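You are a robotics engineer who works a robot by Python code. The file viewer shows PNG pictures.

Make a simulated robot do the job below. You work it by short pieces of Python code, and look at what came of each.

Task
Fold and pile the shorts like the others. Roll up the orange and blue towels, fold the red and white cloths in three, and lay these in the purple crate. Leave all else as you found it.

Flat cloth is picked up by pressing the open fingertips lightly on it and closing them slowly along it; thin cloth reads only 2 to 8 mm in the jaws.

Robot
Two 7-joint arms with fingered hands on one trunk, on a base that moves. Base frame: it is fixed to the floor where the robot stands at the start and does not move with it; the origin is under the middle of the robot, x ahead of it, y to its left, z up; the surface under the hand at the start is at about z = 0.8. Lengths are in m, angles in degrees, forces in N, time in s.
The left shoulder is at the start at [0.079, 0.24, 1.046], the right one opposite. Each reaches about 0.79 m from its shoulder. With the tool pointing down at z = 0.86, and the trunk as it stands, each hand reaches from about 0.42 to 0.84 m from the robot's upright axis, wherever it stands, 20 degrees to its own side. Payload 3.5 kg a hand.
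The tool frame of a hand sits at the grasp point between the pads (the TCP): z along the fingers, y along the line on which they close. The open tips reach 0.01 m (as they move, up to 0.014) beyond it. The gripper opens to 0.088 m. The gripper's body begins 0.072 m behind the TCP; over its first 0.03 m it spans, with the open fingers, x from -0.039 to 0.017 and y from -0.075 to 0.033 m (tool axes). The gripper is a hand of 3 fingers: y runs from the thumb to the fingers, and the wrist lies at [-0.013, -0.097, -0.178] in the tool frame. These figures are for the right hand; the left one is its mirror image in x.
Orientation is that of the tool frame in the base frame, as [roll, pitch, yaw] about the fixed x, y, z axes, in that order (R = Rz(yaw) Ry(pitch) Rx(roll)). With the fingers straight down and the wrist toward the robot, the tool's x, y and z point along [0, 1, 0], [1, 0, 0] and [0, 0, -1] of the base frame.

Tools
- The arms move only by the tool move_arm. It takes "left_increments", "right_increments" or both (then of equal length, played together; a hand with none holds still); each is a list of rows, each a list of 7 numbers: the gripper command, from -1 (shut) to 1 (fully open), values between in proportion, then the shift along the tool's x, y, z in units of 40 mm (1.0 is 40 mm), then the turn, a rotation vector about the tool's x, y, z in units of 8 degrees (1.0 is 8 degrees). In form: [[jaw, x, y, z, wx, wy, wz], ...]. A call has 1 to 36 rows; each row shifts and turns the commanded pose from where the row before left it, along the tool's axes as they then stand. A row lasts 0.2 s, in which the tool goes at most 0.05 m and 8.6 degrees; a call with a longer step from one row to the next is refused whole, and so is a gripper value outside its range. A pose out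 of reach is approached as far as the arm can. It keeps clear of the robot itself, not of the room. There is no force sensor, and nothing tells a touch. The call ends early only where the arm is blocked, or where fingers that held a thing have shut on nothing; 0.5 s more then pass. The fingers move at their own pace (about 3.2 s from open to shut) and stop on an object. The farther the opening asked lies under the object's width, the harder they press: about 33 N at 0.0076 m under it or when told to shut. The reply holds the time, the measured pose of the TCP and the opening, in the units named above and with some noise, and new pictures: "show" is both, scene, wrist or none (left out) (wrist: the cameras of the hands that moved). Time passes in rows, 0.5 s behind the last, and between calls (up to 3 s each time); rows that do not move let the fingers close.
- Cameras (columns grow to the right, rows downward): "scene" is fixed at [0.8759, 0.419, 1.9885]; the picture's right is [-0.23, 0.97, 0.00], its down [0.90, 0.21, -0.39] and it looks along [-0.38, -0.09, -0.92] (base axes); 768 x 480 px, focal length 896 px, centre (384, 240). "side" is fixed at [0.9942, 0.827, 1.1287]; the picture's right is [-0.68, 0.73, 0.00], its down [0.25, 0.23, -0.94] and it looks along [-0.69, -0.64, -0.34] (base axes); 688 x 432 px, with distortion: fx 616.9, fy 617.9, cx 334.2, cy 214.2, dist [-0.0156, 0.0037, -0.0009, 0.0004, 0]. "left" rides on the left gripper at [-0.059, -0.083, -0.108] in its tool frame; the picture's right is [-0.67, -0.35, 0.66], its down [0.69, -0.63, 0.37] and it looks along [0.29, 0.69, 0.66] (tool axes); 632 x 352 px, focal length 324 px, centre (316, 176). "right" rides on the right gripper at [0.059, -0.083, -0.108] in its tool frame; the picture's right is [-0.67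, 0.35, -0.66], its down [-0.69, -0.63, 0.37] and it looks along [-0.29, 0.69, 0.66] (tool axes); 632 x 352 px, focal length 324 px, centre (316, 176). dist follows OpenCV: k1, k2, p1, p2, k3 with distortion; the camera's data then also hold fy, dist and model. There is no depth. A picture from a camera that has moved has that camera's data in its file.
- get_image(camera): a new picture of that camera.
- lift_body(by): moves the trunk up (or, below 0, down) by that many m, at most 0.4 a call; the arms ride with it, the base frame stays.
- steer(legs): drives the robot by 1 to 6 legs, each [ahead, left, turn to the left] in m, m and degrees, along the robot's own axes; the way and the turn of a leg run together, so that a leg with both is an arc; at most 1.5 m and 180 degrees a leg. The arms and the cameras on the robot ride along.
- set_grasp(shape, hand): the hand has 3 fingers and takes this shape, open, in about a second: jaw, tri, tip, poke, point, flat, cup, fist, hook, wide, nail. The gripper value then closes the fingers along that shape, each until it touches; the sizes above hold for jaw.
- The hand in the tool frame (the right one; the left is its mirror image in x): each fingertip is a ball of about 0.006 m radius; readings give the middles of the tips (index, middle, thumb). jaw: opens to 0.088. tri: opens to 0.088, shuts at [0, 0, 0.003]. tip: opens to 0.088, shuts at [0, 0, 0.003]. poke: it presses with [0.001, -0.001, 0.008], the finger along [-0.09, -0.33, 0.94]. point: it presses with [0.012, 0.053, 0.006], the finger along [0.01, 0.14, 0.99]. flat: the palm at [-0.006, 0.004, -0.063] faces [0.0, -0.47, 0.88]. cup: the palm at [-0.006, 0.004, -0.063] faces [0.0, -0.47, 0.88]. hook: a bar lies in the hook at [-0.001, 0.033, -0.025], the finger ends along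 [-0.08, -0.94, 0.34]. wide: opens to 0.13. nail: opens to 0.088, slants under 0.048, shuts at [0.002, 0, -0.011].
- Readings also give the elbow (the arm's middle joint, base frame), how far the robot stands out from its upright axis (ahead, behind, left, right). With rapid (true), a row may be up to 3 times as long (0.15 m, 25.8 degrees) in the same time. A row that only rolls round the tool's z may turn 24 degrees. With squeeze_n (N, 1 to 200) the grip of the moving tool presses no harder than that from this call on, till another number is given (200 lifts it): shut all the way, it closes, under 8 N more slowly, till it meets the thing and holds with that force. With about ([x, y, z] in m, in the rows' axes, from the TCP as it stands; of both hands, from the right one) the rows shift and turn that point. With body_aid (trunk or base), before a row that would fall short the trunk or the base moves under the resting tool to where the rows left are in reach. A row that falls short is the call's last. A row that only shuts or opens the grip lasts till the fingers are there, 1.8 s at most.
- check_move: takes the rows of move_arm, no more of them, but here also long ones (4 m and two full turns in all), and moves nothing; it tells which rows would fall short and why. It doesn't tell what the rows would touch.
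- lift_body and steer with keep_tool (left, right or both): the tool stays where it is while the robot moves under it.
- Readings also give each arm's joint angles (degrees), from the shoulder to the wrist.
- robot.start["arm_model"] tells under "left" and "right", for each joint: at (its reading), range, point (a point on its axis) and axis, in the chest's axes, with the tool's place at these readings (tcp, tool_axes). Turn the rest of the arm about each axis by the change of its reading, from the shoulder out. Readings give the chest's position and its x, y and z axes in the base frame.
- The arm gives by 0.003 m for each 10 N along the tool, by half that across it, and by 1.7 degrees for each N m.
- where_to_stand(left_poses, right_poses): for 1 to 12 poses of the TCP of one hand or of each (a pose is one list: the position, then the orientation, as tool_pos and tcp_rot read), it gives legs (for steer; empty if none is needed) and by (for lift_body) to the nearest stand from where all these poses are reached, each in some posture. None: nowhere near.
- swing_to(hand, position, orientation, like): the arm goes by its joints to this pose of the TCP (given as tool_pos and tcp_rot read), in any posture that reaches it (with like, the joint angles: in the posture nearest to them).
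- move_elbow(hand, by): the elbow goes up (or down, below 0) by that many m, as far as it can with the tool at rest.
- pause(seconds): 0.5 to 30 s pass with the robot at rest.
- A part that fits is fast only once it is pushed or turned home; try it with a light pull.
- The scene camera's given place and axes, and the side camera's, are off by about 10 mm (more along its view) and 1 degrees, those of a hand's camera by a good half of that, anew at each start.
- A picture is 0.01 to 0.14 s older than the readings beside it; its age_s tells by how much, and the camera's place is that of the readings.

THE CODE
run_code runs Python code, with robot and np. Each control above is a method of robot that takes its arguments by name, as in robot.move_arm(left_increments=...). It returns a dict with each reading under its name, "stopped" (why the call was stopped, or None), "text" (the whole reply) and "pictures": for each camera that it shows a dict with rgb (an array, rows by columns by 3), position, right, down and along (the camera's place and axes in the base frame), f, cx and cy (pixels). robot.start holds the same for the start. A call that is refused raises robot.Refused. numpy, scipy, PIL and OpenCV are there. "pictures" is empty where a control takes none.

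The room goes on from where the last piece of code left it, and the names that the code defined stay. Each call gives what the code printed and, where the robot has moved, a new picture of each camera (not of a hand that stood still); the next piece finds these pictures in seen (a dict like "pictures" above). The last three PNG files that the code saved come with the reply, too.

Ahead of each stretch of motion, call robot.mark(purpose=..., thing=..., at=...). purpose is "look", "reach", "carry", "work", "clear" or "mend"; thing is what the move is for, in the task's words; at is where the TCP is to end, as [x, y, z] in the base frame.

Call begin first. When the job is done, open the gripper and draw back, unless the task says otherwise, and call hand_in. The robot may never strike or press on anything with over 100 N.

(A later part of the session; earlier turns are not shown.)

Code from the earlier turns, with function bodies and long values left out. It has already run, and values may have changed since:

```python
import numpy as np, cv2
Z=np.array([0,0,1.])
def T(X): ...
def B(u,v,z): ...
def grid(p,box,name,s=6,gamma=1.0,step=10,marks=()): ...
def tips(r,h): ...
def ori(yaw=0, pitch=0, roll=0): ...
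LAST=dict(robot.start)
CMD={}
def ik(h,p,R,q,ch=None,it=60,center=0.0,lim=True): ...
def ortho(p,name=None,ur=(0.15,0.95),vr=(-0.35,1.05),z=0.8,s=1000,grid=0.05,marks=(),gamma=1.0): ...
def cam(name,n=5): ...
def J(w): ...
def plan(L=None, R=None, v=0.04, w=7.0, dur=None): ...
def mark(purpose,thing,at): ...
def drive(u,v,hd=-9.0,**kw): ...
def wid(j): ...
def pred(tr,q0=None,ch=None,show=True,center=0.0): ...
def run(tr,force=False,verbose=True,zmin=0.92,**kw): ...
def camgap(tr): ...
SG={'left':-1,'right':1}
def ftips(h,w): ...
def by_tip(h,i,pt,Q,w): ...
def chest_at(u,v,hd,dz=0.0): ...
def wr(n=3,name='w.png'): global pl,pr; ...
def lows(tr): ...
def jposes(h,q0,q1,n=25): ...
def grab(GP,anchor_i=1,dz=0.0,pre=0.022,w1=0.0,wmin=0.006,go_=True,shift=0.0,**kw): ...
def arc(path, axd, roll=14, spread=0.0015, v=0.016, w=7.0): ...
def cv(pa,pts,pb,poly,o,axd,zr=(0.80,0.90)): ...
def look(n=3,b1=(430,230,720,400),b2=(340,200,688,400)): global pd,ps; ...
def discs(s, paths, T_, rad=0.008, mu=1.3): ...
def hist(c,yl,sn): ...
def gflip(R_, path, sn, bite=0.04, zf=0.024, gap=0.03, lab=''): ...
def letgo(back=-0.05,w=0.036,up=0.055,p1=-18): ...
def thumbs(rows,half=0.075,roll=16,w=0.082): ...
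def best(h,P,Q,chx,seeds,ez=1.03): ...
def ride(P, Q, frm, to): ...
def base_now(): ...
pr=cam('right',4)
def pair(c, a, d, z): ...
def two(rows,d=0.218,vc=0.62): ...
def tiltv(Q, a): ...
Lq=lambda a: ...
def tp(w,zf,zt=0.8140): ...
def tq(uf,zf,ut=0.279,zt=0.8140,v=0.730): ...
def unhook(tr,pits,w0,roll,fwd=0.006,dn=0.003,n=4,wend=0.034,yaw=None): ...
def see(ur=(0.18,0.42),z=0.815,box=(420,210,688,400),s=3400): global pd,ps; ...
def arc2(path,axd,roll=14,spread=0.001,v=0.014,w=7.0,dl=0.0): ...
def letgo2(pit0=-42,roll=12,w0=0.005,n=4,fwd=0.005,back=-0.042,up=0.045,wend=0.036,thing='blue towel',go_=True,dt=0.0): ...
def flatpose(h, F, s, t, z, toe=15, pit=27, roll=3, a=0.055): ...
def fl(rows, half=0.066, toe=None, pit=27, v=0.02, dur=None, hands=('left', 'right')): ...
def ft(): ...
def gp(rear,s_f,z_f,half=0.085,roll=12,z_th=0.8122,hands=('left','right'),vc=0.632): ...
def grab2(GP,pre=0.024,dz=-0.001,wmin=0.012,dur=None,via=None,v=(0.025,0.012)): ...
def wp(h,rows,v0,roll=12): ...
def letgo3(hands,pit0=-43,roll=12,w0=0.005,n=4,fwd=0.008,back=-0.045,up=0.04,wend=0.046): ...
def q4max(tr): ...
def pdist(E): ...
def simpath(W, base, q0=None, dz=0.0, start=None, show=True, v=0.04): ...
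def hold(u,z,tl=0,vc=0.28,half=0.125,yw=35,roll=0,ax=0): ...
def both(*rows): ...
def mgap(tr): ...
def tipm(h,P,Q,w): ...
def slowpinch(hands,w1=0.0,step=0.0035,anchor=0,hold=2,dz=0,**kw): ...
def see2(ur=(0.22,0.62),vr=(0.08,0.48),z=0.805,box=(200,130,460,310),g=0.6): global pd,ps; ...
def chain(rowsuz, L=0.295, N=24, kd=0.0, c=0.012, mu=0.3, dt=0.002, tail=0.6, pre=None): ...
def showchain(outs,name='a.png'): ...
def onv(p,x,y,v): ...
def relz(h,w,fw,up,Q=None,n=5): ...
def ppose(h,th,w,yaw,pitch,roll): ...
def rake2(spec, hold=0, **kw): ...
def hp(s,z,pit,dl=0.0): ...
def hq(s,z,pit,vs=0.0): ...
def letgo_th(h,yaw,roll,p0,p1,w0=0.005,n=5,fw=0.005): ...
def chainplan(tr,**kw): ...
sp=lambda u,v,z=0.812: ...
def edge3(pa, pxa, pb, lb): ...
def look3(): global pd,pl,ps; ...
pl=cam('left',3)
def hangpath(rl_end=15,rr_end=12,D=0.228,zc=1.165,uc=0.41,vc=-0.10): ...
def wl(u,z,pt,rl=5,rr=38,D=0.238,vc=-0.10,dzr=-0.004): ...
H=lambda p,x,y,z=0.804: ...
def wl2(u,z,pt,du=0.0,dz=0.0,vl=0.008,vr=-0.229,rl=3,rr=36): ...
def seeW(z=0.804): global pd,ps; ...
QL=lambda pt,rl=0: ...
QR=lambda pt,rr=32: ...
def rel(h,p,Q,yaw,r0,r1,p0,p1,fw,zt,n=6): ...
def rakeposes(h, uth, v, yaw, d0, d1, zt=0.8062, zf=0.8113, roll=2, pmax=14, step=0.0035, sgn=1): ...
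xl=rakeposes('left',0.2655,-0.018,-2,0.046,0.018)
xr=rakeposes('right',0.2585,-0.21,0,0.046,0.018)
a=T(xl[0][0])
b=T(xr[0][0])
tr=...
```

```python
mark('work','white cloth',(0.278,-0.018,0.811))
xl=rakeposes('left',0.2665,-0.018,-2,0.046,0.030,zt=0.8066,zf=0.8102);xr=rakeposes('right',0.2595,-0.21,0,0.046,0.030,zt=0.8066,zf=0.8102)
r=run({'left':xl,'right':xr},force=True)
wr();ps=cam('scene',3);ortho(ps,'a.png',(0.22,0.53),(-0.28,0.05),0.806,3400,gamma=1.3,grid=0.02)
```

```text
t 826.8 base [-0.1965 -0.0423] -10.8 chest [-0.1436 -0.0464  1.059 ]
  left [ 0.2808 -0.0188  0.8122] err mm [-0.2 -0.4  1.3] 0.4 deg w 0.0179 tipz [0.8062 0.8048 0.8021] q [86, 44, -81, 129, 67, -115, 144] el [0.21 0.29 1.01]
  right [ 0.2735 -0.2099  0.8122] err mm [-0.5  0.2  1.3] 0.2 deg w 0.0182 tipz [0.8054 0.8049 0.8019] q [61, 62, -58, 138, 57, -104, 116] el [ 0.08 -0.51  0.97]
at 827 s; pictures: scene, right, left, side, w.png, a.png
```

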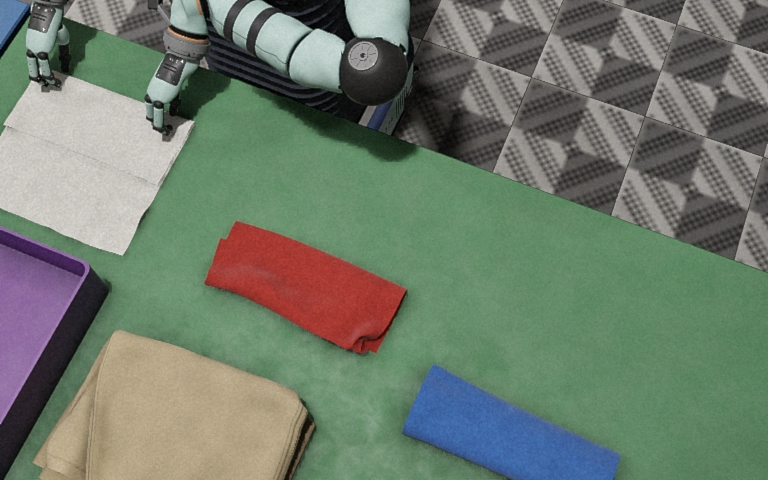

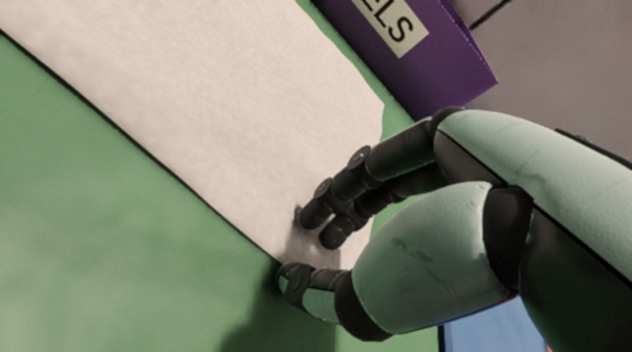

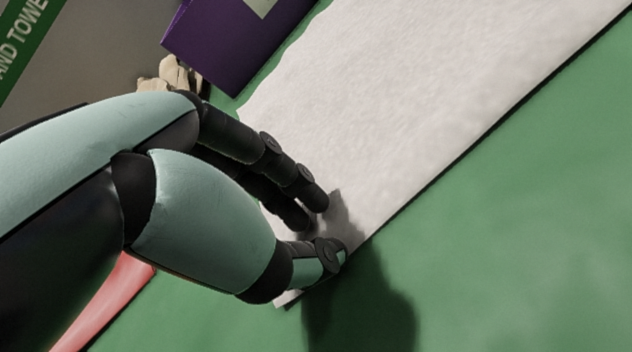

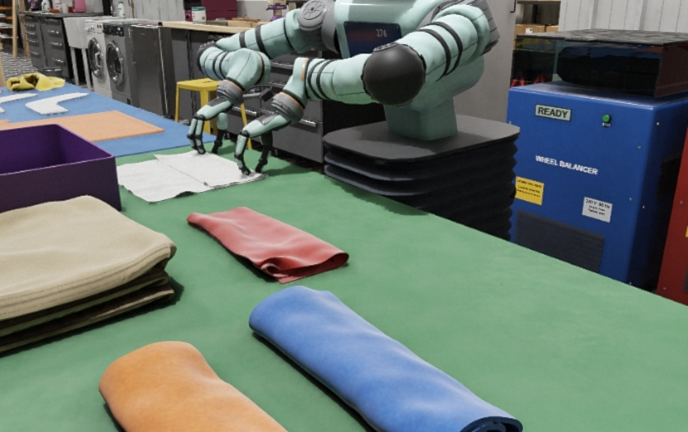

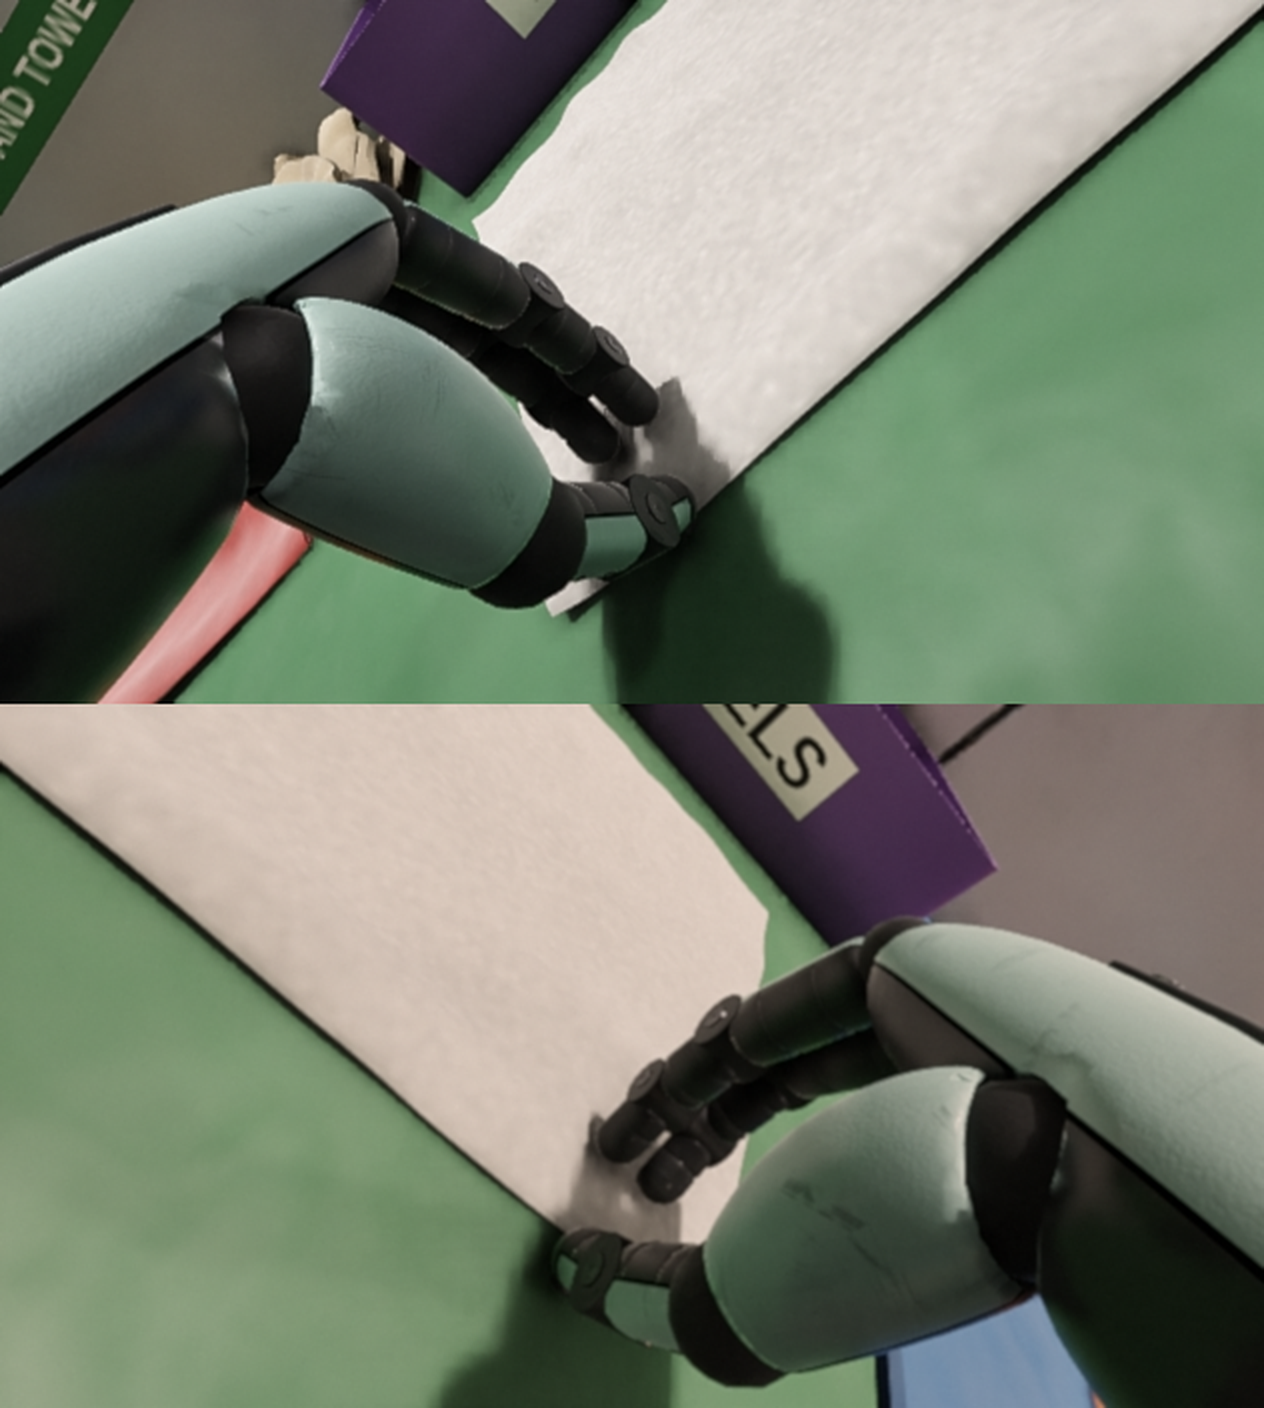

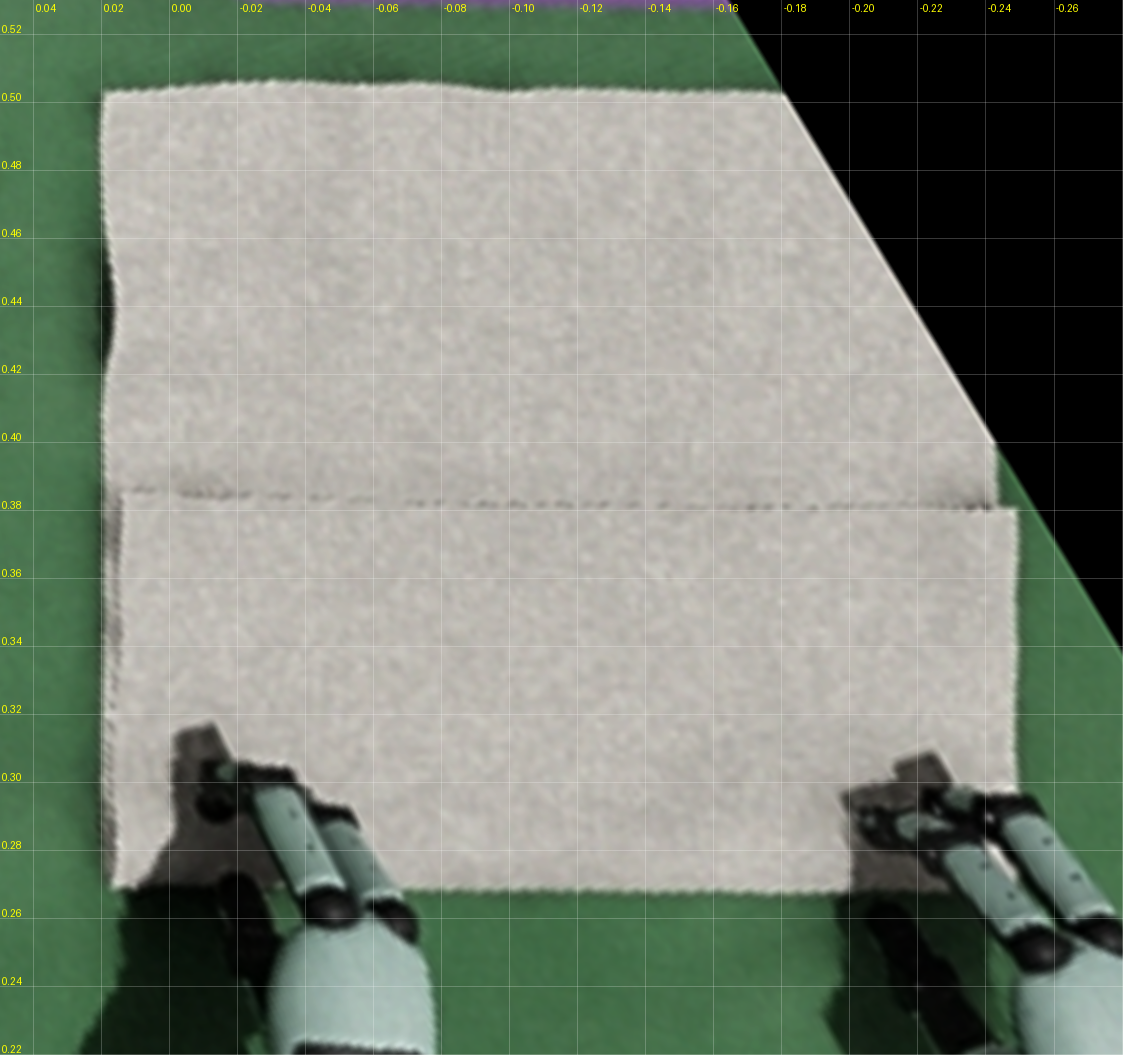

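```python
def fingpose(h,fp,yaw,d,e,roll=0):
    # mean finger centre at fp, thumb at distance d and elevation e (deg)
    w=max(d-0.012,0);Q=ori(yaw,-e+np.degrees(0.001/d),SG[h]*roll);f=ftips(h,w)[:2].mean(0)
    return (B(*fp)-Q@f,Q,J(w))
seq=[(0.030,-5),(0.0268,-5),(0.0268,1),(0.0235,7),(0.0235,13),(0.0203,18),(0.0203,18)]
tr={'left':[fingpose('left',(0.2965,-0.0175,0.8082),-2,d,e) for d,e in seq],'right':[fingpose('right',(0.2885,-0.212,0.8082),0,d,e) for d,e in seq]}
print(round(mgap(tr),3),camgap(tr).min().round(3),lows(tr),T(tr['left'][0][0]),T(CMD['left'][0]),T(tr['right'][0][0]),T(CMD['right'][0]))
r=run(tr,force=True)
wr();pd=cam('side',4);grid(pd,(150,110,290,200),'b.png',s=8.5,gamma=1.0,step=20)
```

```text
0.013 0.069 {'left': np.float64(0.7993), 'right': np.float64(0.7993)} [ 0.2815 -0.019   0.8092] [ 0.281  -0.0184  0.8109] [ 0.2735 -0.21    0.8092] [ 0.274  -0.2101  0.8109]
t 829.4 base [-0.1965 -0.0423] -10.8 chest [-0.1431 -0.0463  1.0589]
  left [ 0.2874 -0.0194  0.8138] err mm [-0.2 -0.2  0.4] 0.3 deg w 0.009 tipz [0.8031 0.8014 0.8077] q [90, 45, -74, 114, 93, -105, 123] el [0.21 0.28 1.03]
  right [ 0.2803 -0.2092  0.8132] err mm [ 0.6  0.8 -0.2] 0.5 deg w 0.0093 tipz [0.802  0.8017 0.8086] q [72, 60, -57, 122, 91, -106, 106] el [ 0.12 -0.49  1.  ]
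at 829 s; pictures: scene, right, left, side, w.png, b.png
```

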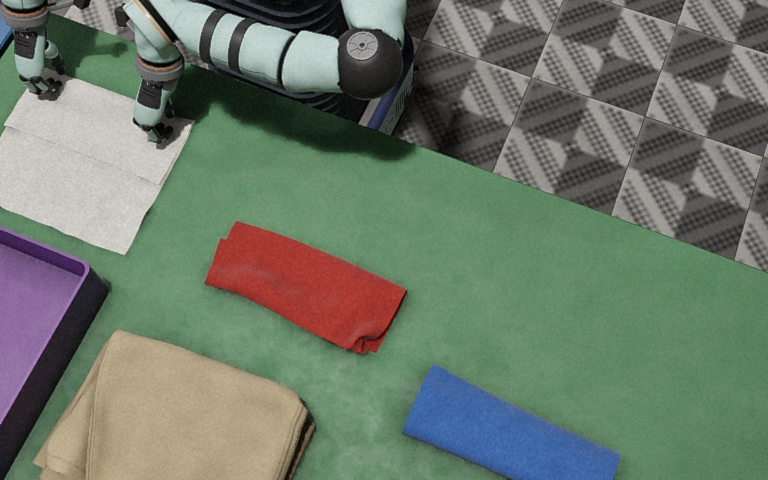

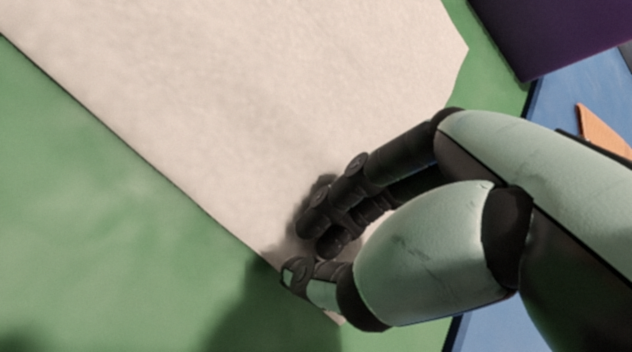

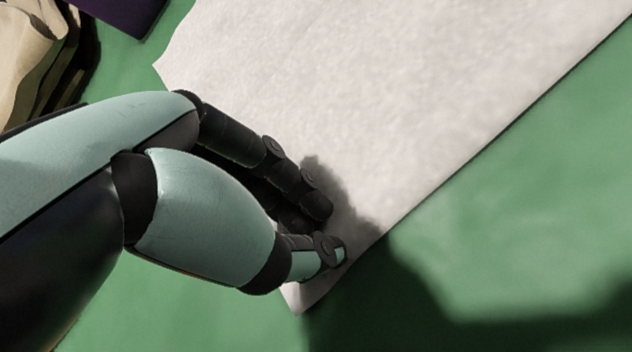

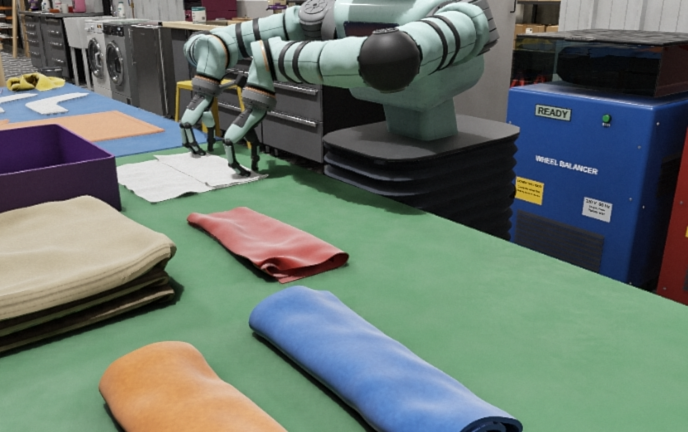

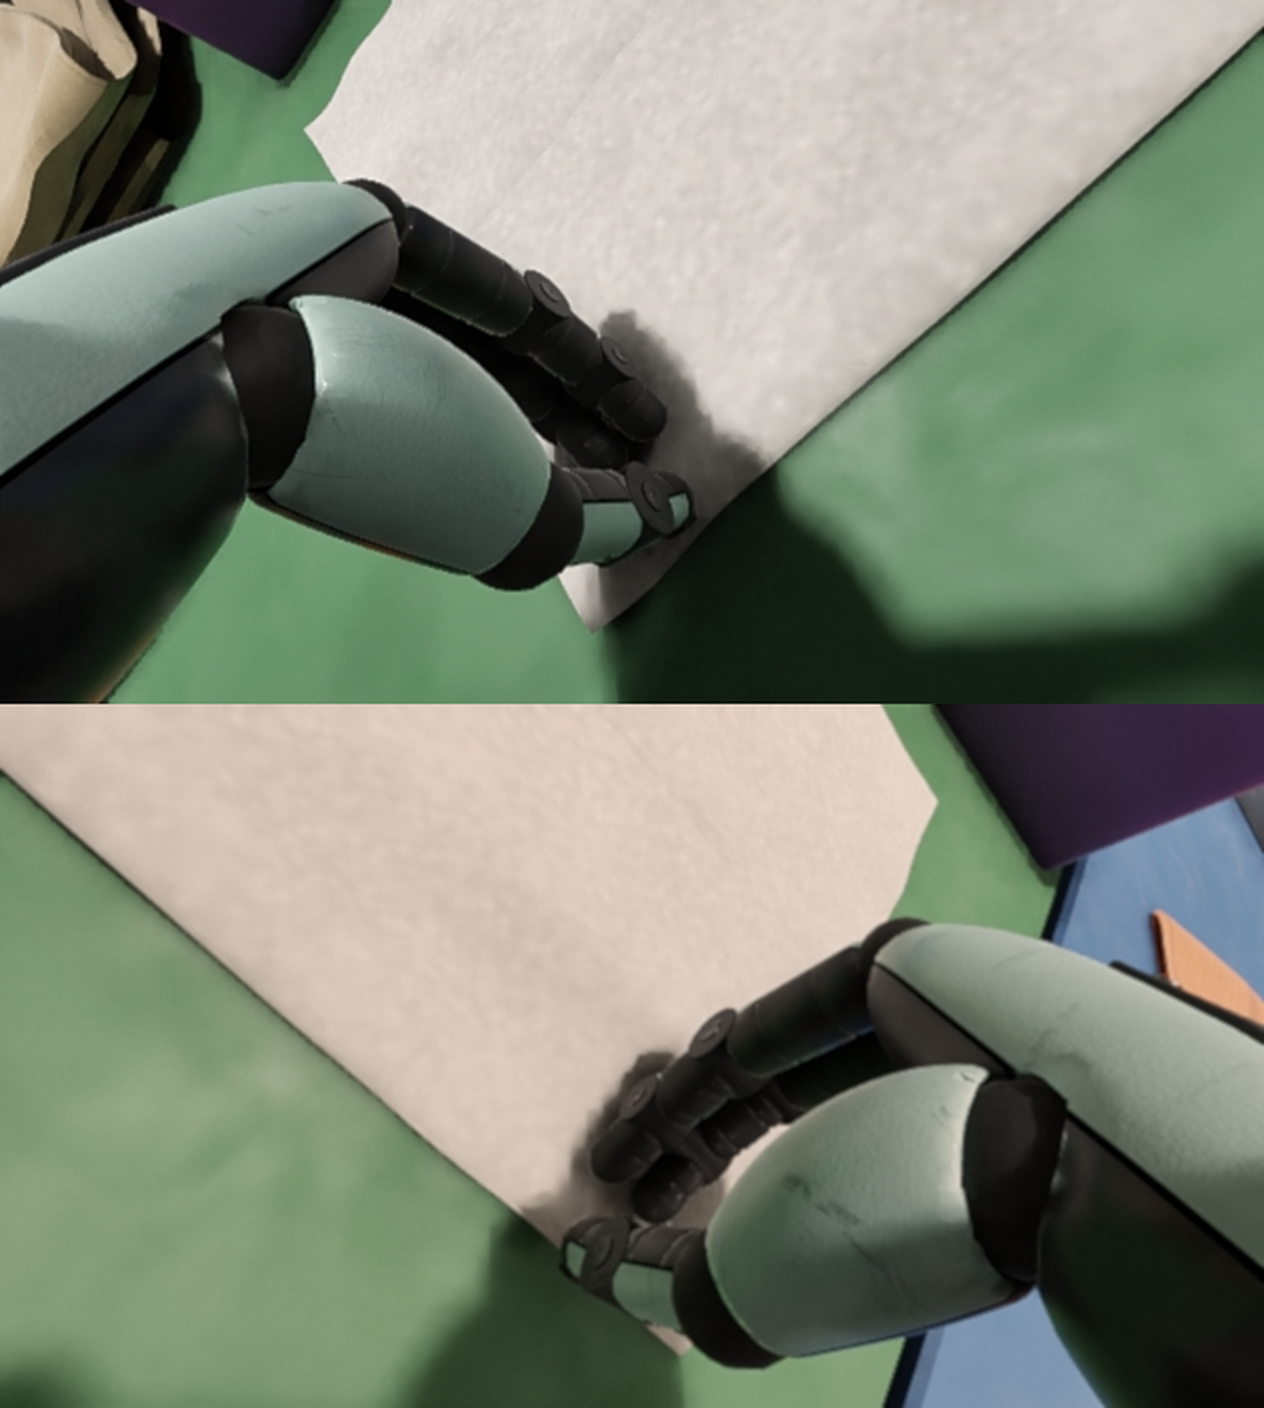

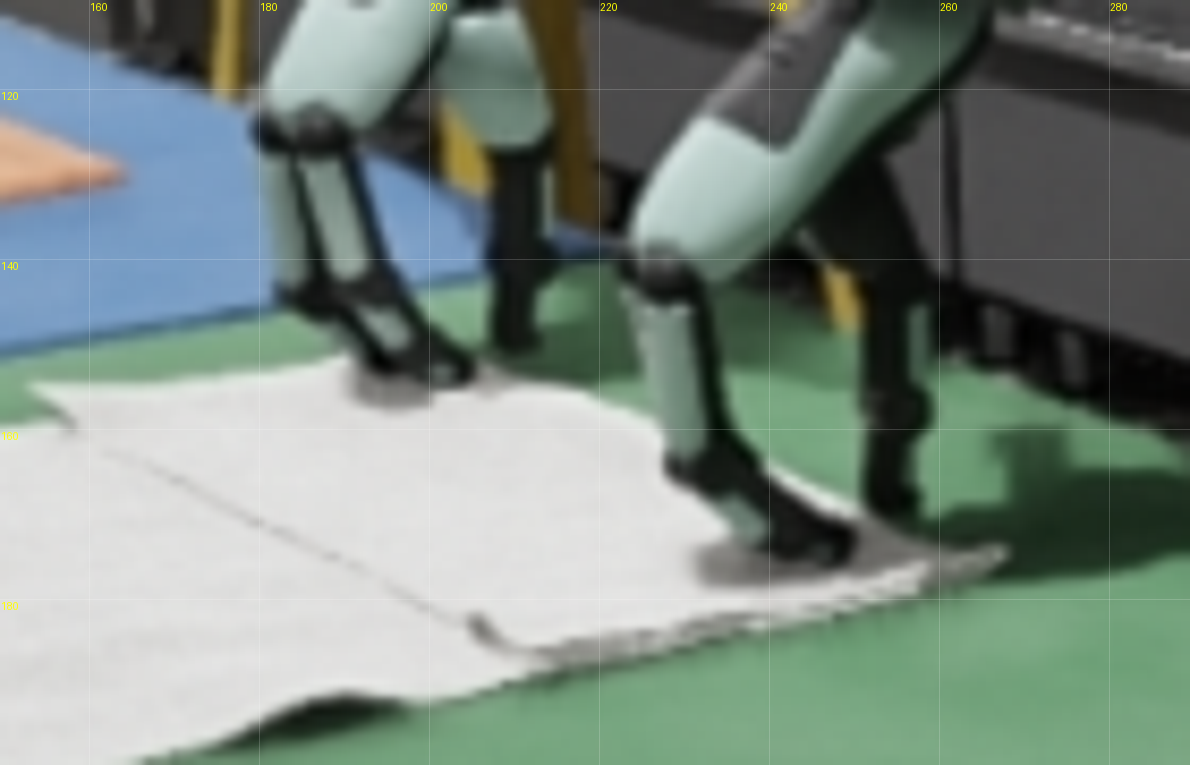

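```python
ps=cam('scene',5);ortho(ps,'a.png',(0.14,0.53),(-0.30,0.07),0.801,3200,gamma=1.0,grid=0.02)
print('left fold',[H(pl,x,y,0.805) for x,y in ((297,316),(355,262),(400,226),(500,135))])
print('right fold',[H(pr,x,y,0.805) for x,y in ((340,324),(270,263),(200,203),(50,75))])
print(T(tips(LAST,'left')[0]),T(tips(LAST,'left')[1]),T(tips(LAST,'right')[0]),T(tips(LAST,'right')[1]))
for bu in (-0.34,-0.37,-0.40):
  for h,v,yw in (('left',-0.0175,-4),('right',-0.212,4)):
    o=[];q=np.array(LAST[h+'_joint angles'],float)
    for uu,d,e in ((0.29,0.02,18),(0.25,0.04,5),(0.22,0.045,0),(0.20,0.045,-15),(0.184,0.045,-28),(0.184,0.014,-28)):
        p,Q,j=fingpose(h,(uu,v,0.807),yw,d,e,4)
        q,er,el,m=ik(h,p,Q,q,chest_at(bu,-0.0423,-10.8,0),it=60);o.append((round(q[3]),round(er,3)))
    print(bu,h,[(a,float(b)) for a,b in o],q.round(),T(el).round(2))
print({k:v for k,v in LAST.items() if 'stand' in k or 'out' in k})
```

```text
left fold [array([0.2679, 0.0171, 0.805 ]), array([ 0.2678, -0.0214,  0.805 ]), array([ 0.266 , -0.0461,  0.805 ]), array([ 0.2654, -0.0952,  0.805 ])]
right fold [array([ 0.267 , -0.2462,  0.805 ]), array([ 0.2676, -0.2018,  0.805 ]), array([ 0.2677, -0.1645,  0.805 ]), array([ 0.2679, -0.1015,  0.805 ])]
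[ 0.2959 -0.025   0.8091] [ 0.296  -0.0103  0.8074] [ 0.2887 -0.2037  0.808 ] [ 0.2877 -0.2188  0.8077]
-0.34 left [(80, 0.0), (104, 0.0), (114, 0.0), (124, 0.0), (128, 0.0), (126, 0.0)] [  73.   43.  -83.  126.   29. -113.  138.] [0.04 0.3  0.95]
-0.34 right [(83, 0.0), (107, 0.0), (119, 0.0), (129, 0.0), (134, 0.0), (132, 0.0)] [ 44.  58. -53. 132.  13. -80. 104.] [-0.11 -0.51  0.9 ]
-0.37 left [(69, 0.0), (96, 0.0), (108, 0.0), (118, 0.0), (123, 0.0), (121, 0.0)] [  73.   44.  -79.  121.   26. -105.  132.] [0.01 0.3  0.95]
-0.37 right [(72, 0.0), (100, 0.0), (111, 0.0), (123, 0.0), (128, 0.0), (126, 0.0)] [ 46.  56. -51. 126.  14. -76. 100.] [-0.13 -0.5   0.9 ]
-0.4 left [(57, 0.0), (88, 0.0), (100, 0.0), (112, 0.0), (117, 0.0), (115, 0.0)] [ 73.  43. -77. 115.  24. -97. 127.] [-0.02  0.3   0.95]
-0.4 right [(60, 0.0), (91, 0.0), (104, 0.0), (116, 0.0), (122, 0.0), (120, 0.0)] [ 48.  54. -50. 120.  15. -72.  97.] [-0.14 -0.5   0.9 ]
{"left joints allow a turn about the tool's z of": [140.0, -80.0], "right joints allow a turn about the tool's z of": [100.0, -130.0], 'stands out': [0.53, 0.26, 0.4, 0.5]}
at 829 s; pictures: a.png
```

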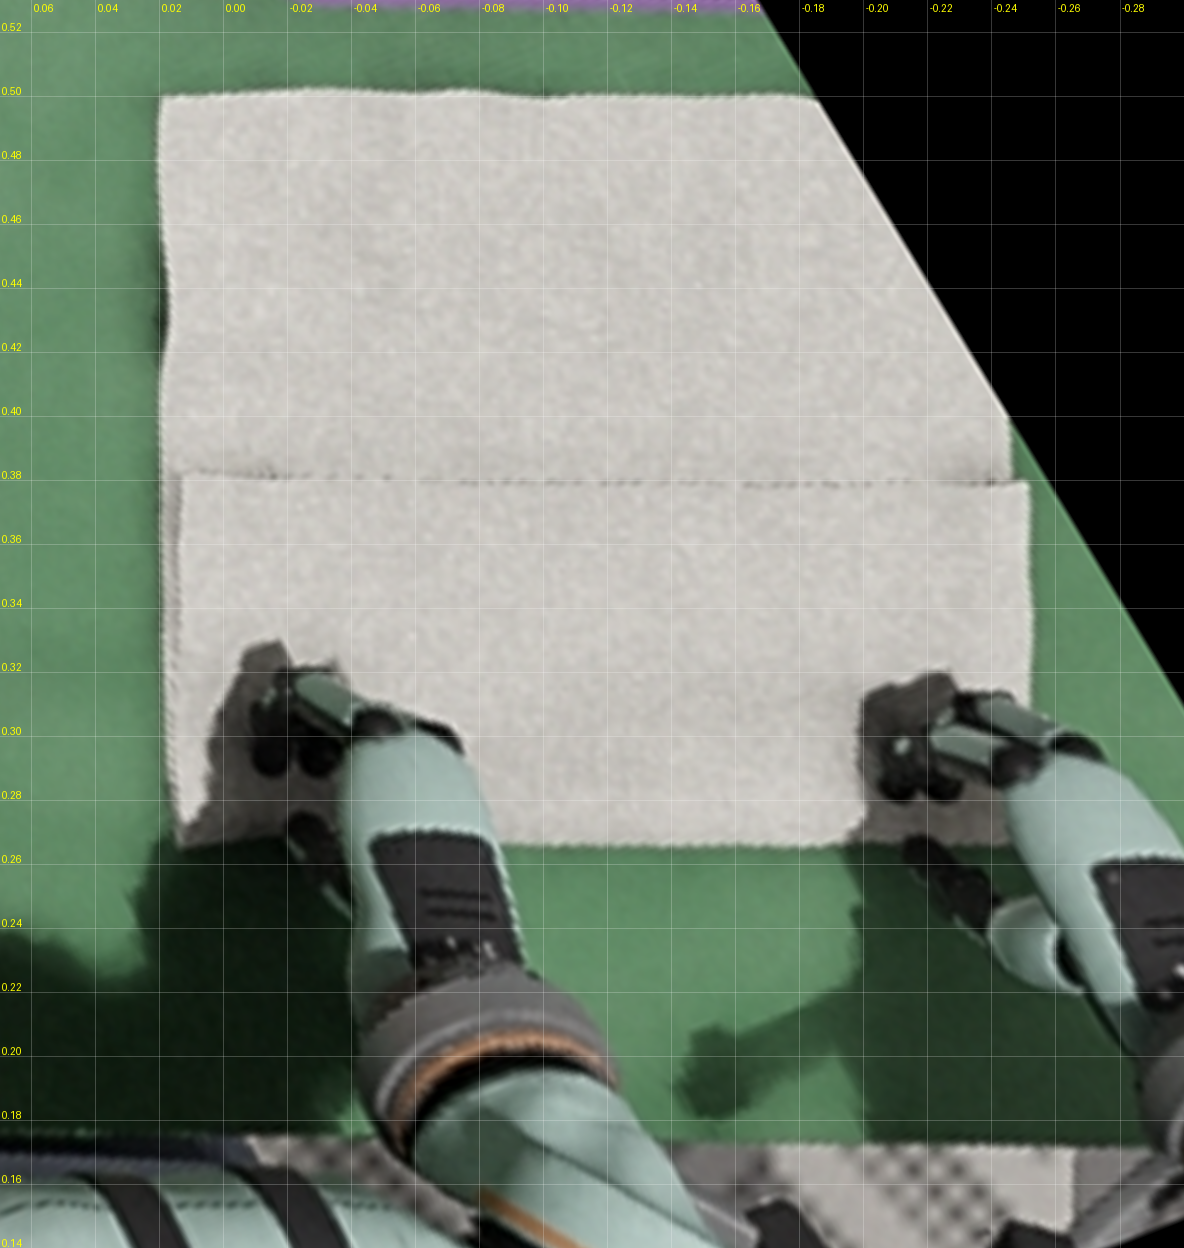

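```python
print('floor things',[H(pd,x,y,0.0)[:2] for x,y in ((620,280),(515,245),(300,160))])
mark('mend','white cloth',(0.287,-0.019,0.813))
r=drive(-0.33,-0.037,-10.8,keep_tool='both')
```

```text
floor things [array([-1.4756, -0.0894]), array([-1.4567, -0.5912]), array([-1.5927, -2.5034])]
t 832.8 base [-0.3271 -0.0375] -10.8 chest [-0.2757 -0.0408  1.0588]
  left [ 0.2884 -0.0187  0.8141] err mm [0. 0. 0.] 0.0 deg w 0.0074 tipz [0.8018 0.8028 0.808 ] q [90, 36, -68, 80, 90, -95, 93] el [0.09 0.24 1.02]
  right [ 0.2812 -0.2093  0.8137] err mm [0. 0. 0.] 0.0 deg w 0.009 tipz [0.8025 0.8029 0.8091] q [78, 47, -54, 88, 88, -98, 81] el [ 0.03 -0.42  0.99]
at 833 s; pictures: scene, side
```

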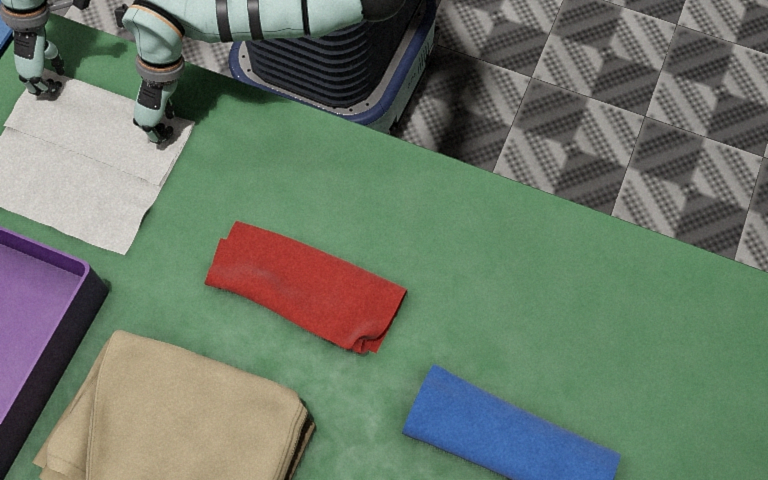

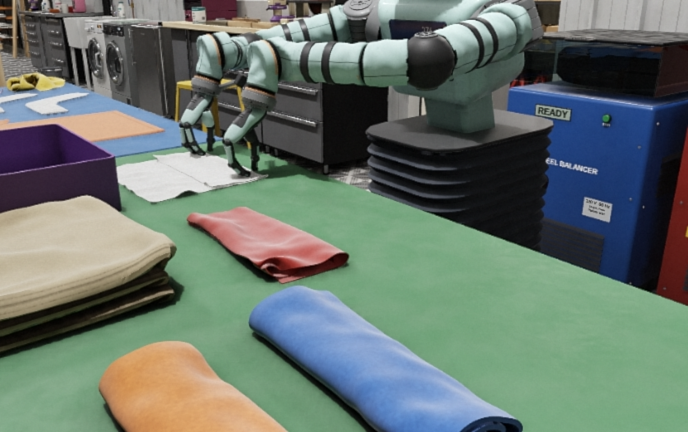

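```python
def dragrows(h,u0,u1,v,y0,y1,pre):
    x=list(pre);n=12;s=np.array([0.03,0.10,0.2,0.32,0.45,0.58,0.70,0.80,0.88,0.94,0.98,1.0])
    for k in range(n):
        uu=u0+(u1-u0)*s[k];d=min(0.046,0.034+0.004*k);e=np.interp(s[k],[0,0.7,0.8,0.88,0.94,0.98,1.0],[13,3,-2,-8,-14,-20,-26])
        x.append(fingpose(h,(uu,v,0.8064),y0+(y1-y0)*s[k],d,e,2*s[k]))
    return x
preL=[fingpose('left',(0.297,-0.0175,0.812),-2,0.025,17),fingpose('left',(0.299,-0.0175,0.812),-2,0.029,16),fingpose('left',(0.299,-0.0175,0.8064),-2,0.031,15)]
preR=[fingpose('right',(0.290,-0.211,0.8145),0,0.025,17),fingpose('right',(0.299,-0.211,0.8135),0,0.029,16),fingpose('right',(0.299,-0.211,0.8064),0,0.031,15)]
tr={'left':dragrows('left',0.299,0.1795,-0.0175,-2,-6,preL),'right':dragrows('right',0.299,0.177,-0.211,0,5,preR)}
print(round(mgap(tr),3),camgap(tr).min().round(3),q4max(tr));pred(tr)
print([T(p+Q@ftips('right',wid(j))[2])[[0,2]].round(3).tolist() for p,Q,j in tr['right']])
mark('work','white cloth',tuple(T(tr['left'][-1][0])))
r=run(tr,force=True)
wr();ps=cam('scene',3);ortho(ps,'a.png',(0.10,0.44),(-0.29,0.06),0.804,3300,gamma=1.1,grid=0.02)
pd=cam('side',4);grid(pd,(170,100,330,200),'b.png',s=7.5,gamma=1.0,step=20)
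```

```text
0.012 0.068 {'left': np.float64(129.6), 'right': np.float64(137.3)}
 pred left q [76, 42, -85, 130, 38, -119, 142] el end [0.06 0.3  0.96] min z 0.96 v 0.24..0.30 err 0.0003
 pred right q [45, 62, -57, 137, 19, -87, 107] el end [-0.1  -0.52  0.92] min z 0.92 v -0.52..-0.42 err 0.0002
[[0.266, 0.822], [0.271, 0.821], [0.269, 0.814], [0.262, 0.814], [0.25, 0.814], [0.233, 0.814], [0.215, 0.813], [0.199, 0.811], [0.183, 0.81], [0.168, 0.809], [0.156, 0.805], [0.146, 0.8], [0.14, 0.795], [0.136, 0.791], [0.136, 0.786]]
t 836.4 base [-0.327  -0.0375] -10.8 chest [-0.2777 -0.0407  1.0593]
  left [ 0.1575 -0.0171  0.8002] err mm [-0.4  0.1  1.7] 0.5 deg w 0.0346 tipz [0.8023 0.8019 0.7793] q [76, 42, -85, 130, 38, -120, 142] el [0.05 0.3  0.96]
  right [ 0.1553 -0.2111  0.8002] err mm [-0.1 -0.1  1.7] 0.3 deg w 0.0346 tipz [0.8025 0.8021 0.7813] q [45, 62, -56, 138, 19, -87, 107] el [-0.1  -0.52  0.92]
at 836 s; pictures: scene, right, left, side, w.png, a.png, b.png
```

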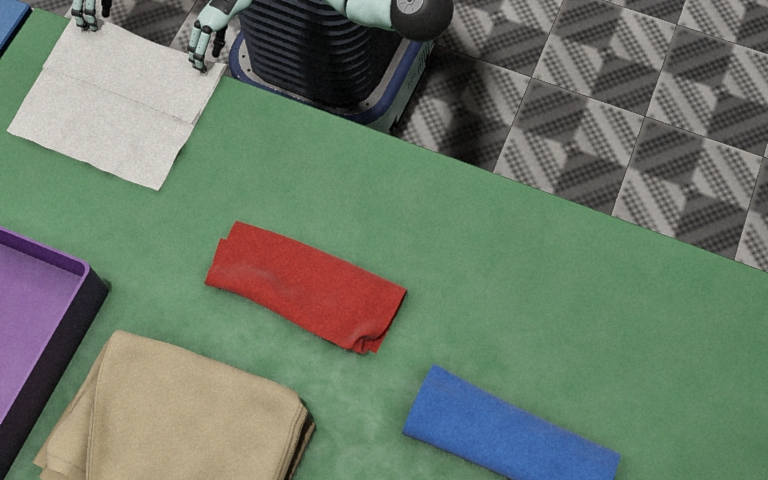

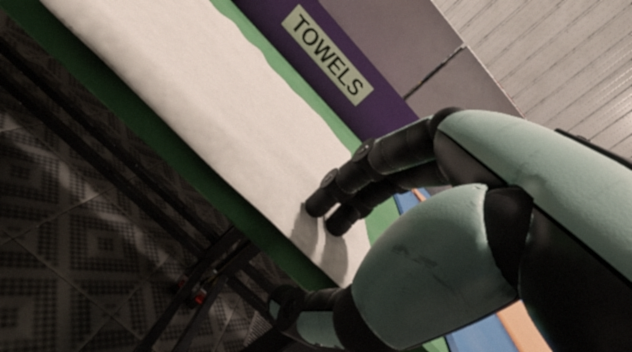

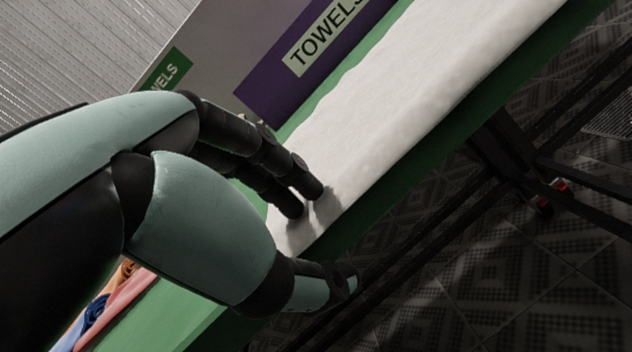

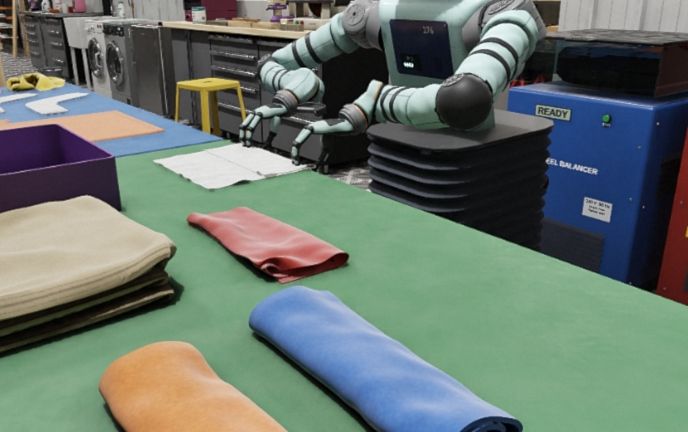

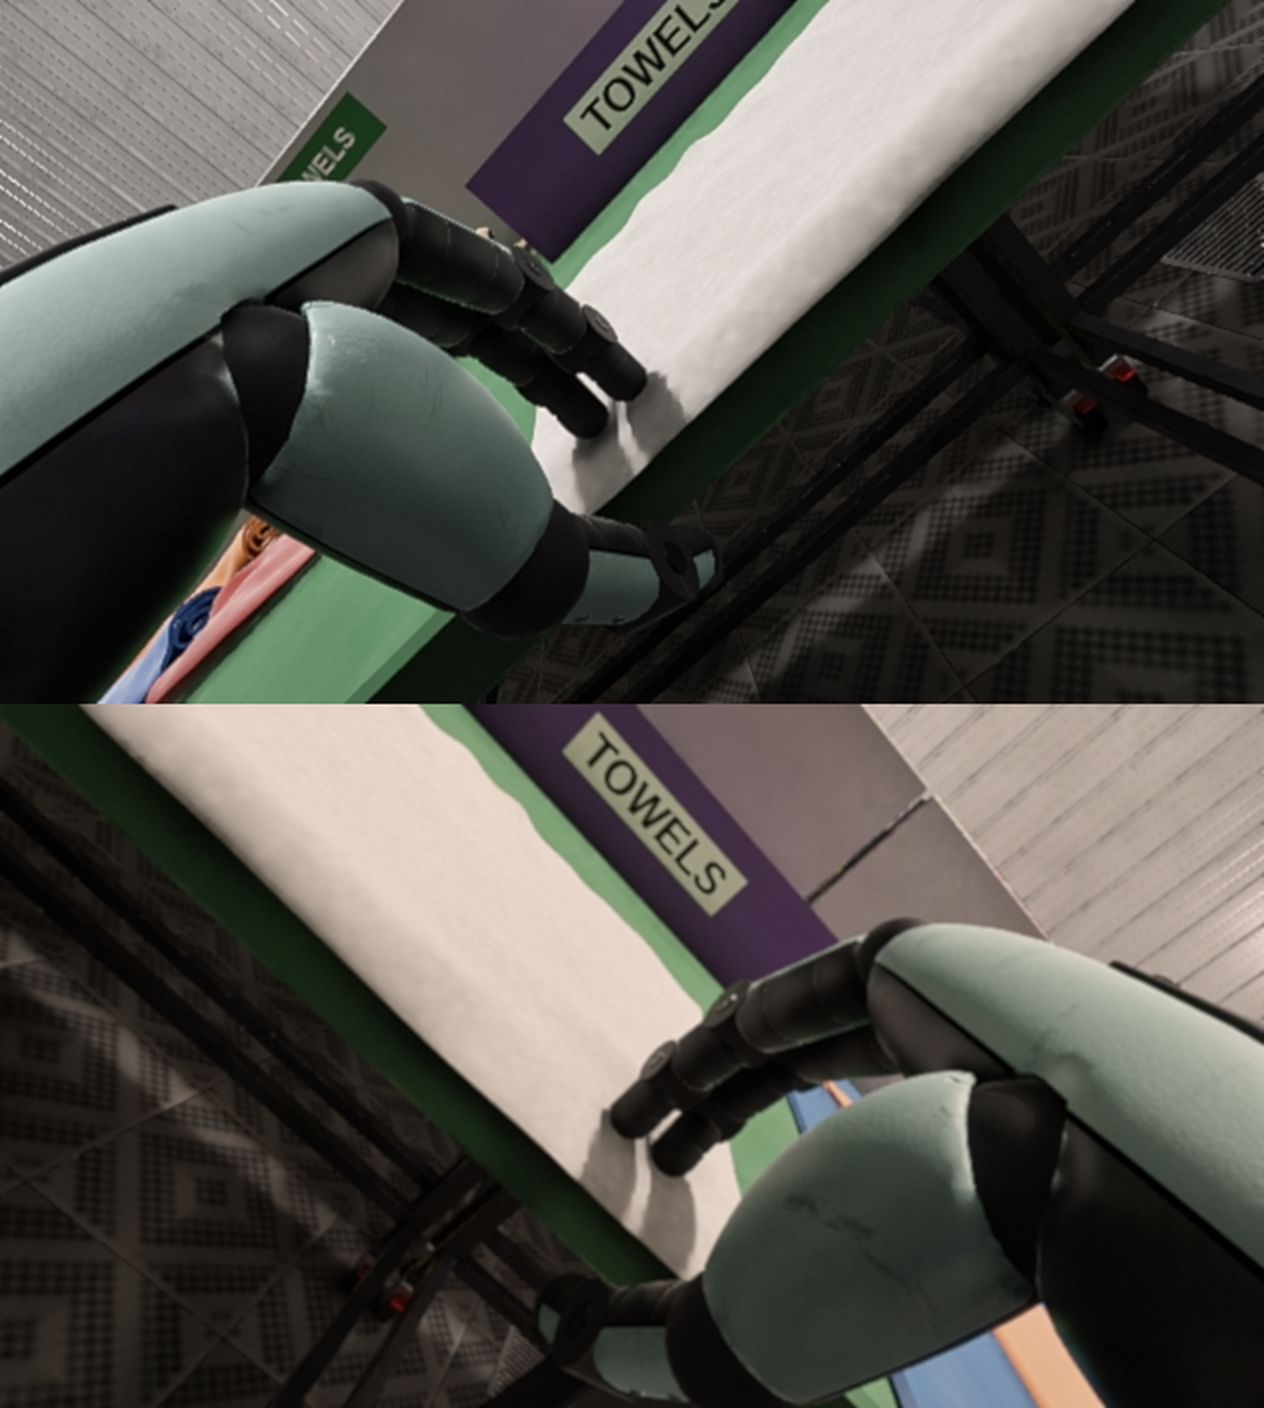

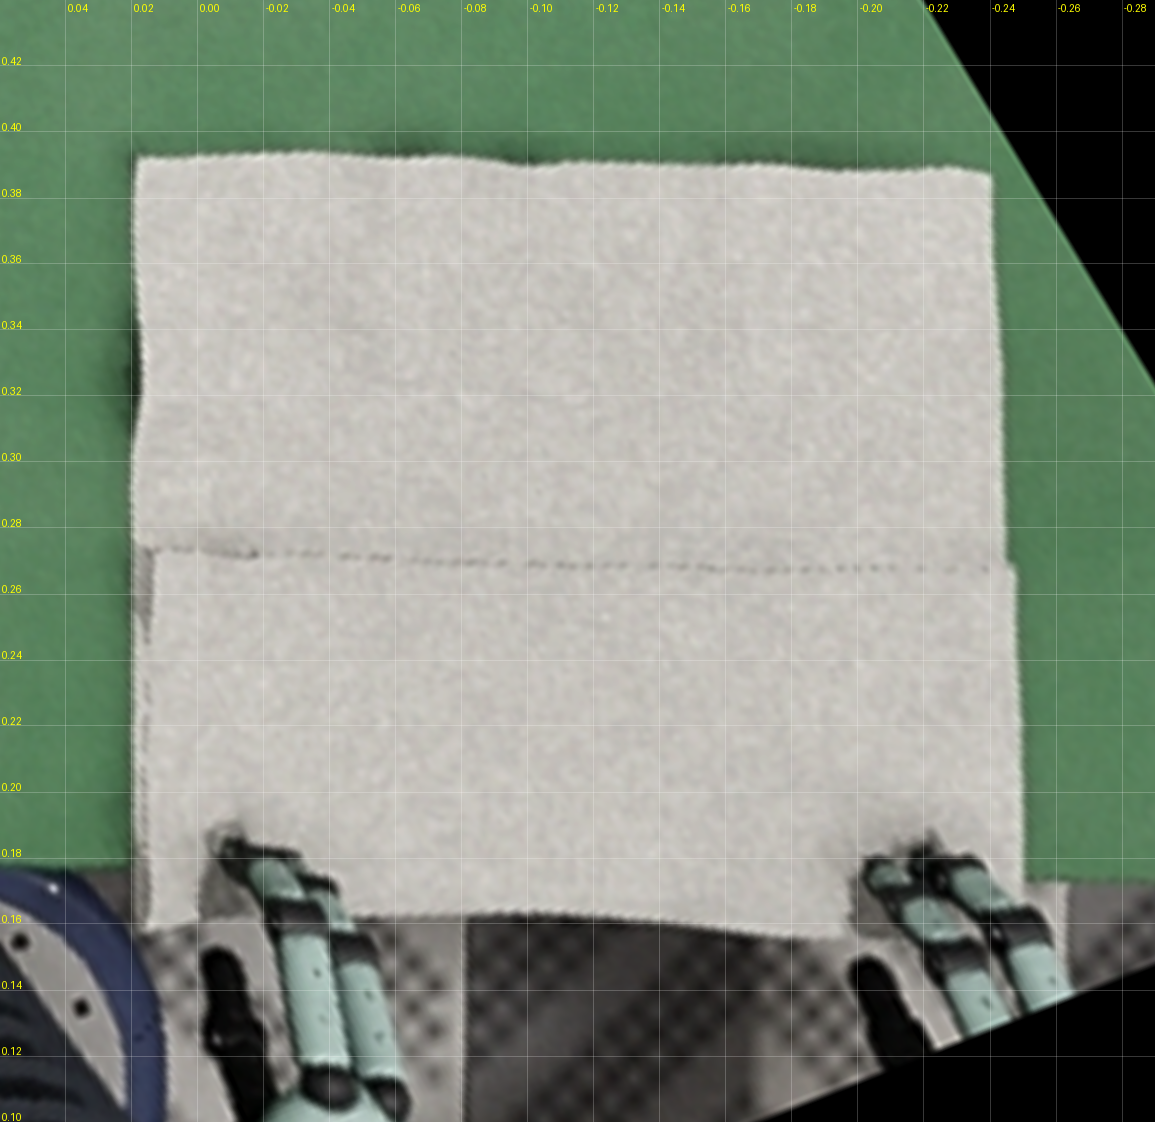

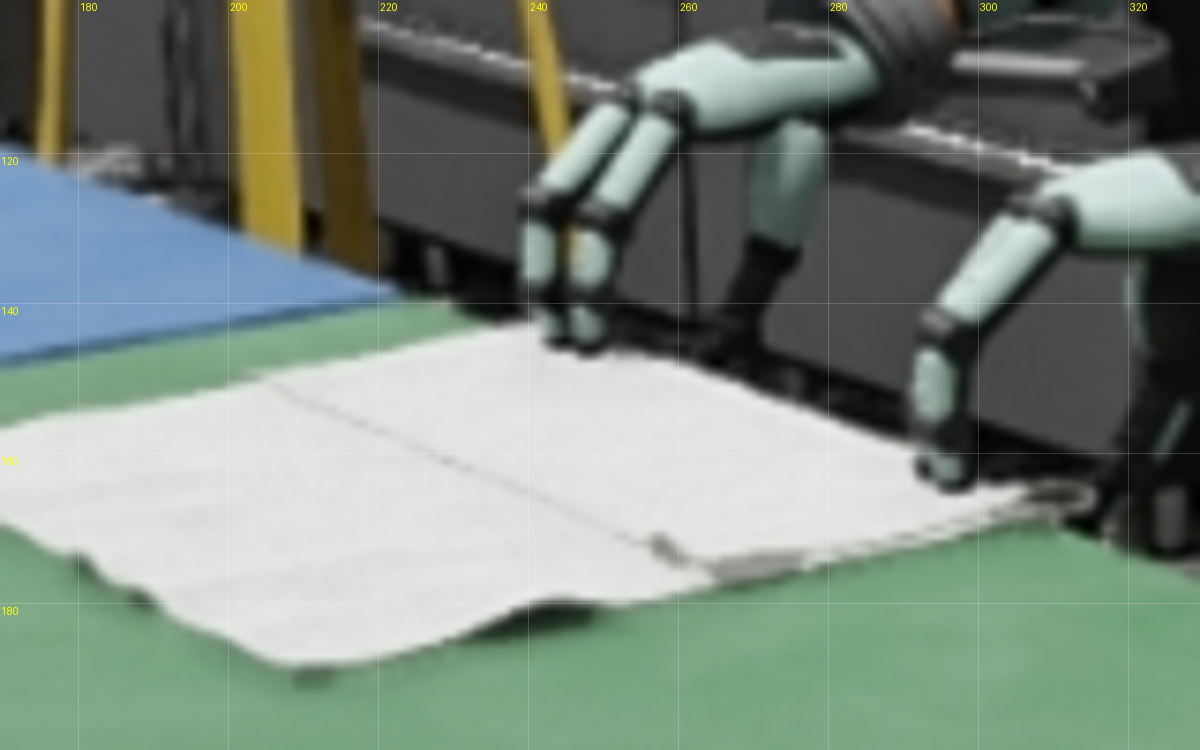

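```python
seq=[(0.041,-27),(0.036,-29),(0.031,-30),(0.027,-29),(0.0235,-25),(0.020,-19),(0.0168,-12),(0.0135,-7)]
tr={}
for h,uf,v,yw in (('left',0.1785,-0.0175,-6),('right',0.176,-0.211,5)):
    x=[fingpose(h,(uf,v,0.8066+0.0002*k),yw,d,e,2) for k,(d,e) in enumerate(seq)]
    p,Q,j=x[-1];x+=[(p+Z*0.0005,Q,-1),(p+Z*0.001,Q,-1),(p+Z*0.001,Q,-1)];tr[h]=x
print(round(mgap(tr),3),q4max(tr))
mark('work','white cloth',tuple(T(tr['left'][-1][0])))
r=run(tr,force=True,squeeze_n=25)
wr();pd=cam('side',4);grid(pd,(200,110,330,190),'b.png',s=9,gamma=1.0,step=20)
```

```text
0.04 {'left': np.float64(129.0), 'right': np.float64(136.8)}
t 839.3 base [-0.3271 -0.0376] -10.8 chest [-0.2762 -0.041   1.0581]
  left [ 0.1715 -0.0188  0.8105] err mm [ 0.1 -0.1  0. ] 0.4 deg w 0.0 tipz [0.8035 0.8034 0.8045] q [83, 45, -78, 126, 59, -108, 132] el [0.07 0.3  1.  ]
  right [ 0.1689 -0.21    0.8101] err mm [-0.  -0.3 -0.4] 0.4 deg w 0.0026 tipz [0.8029 0.8031 0.8012] q [56, 62, -52, 133, 51, -92, 102] el [-0.06 -0.51  0.96]
at 839 s; pictures: scene, right, left, side, w.png, b.png
```

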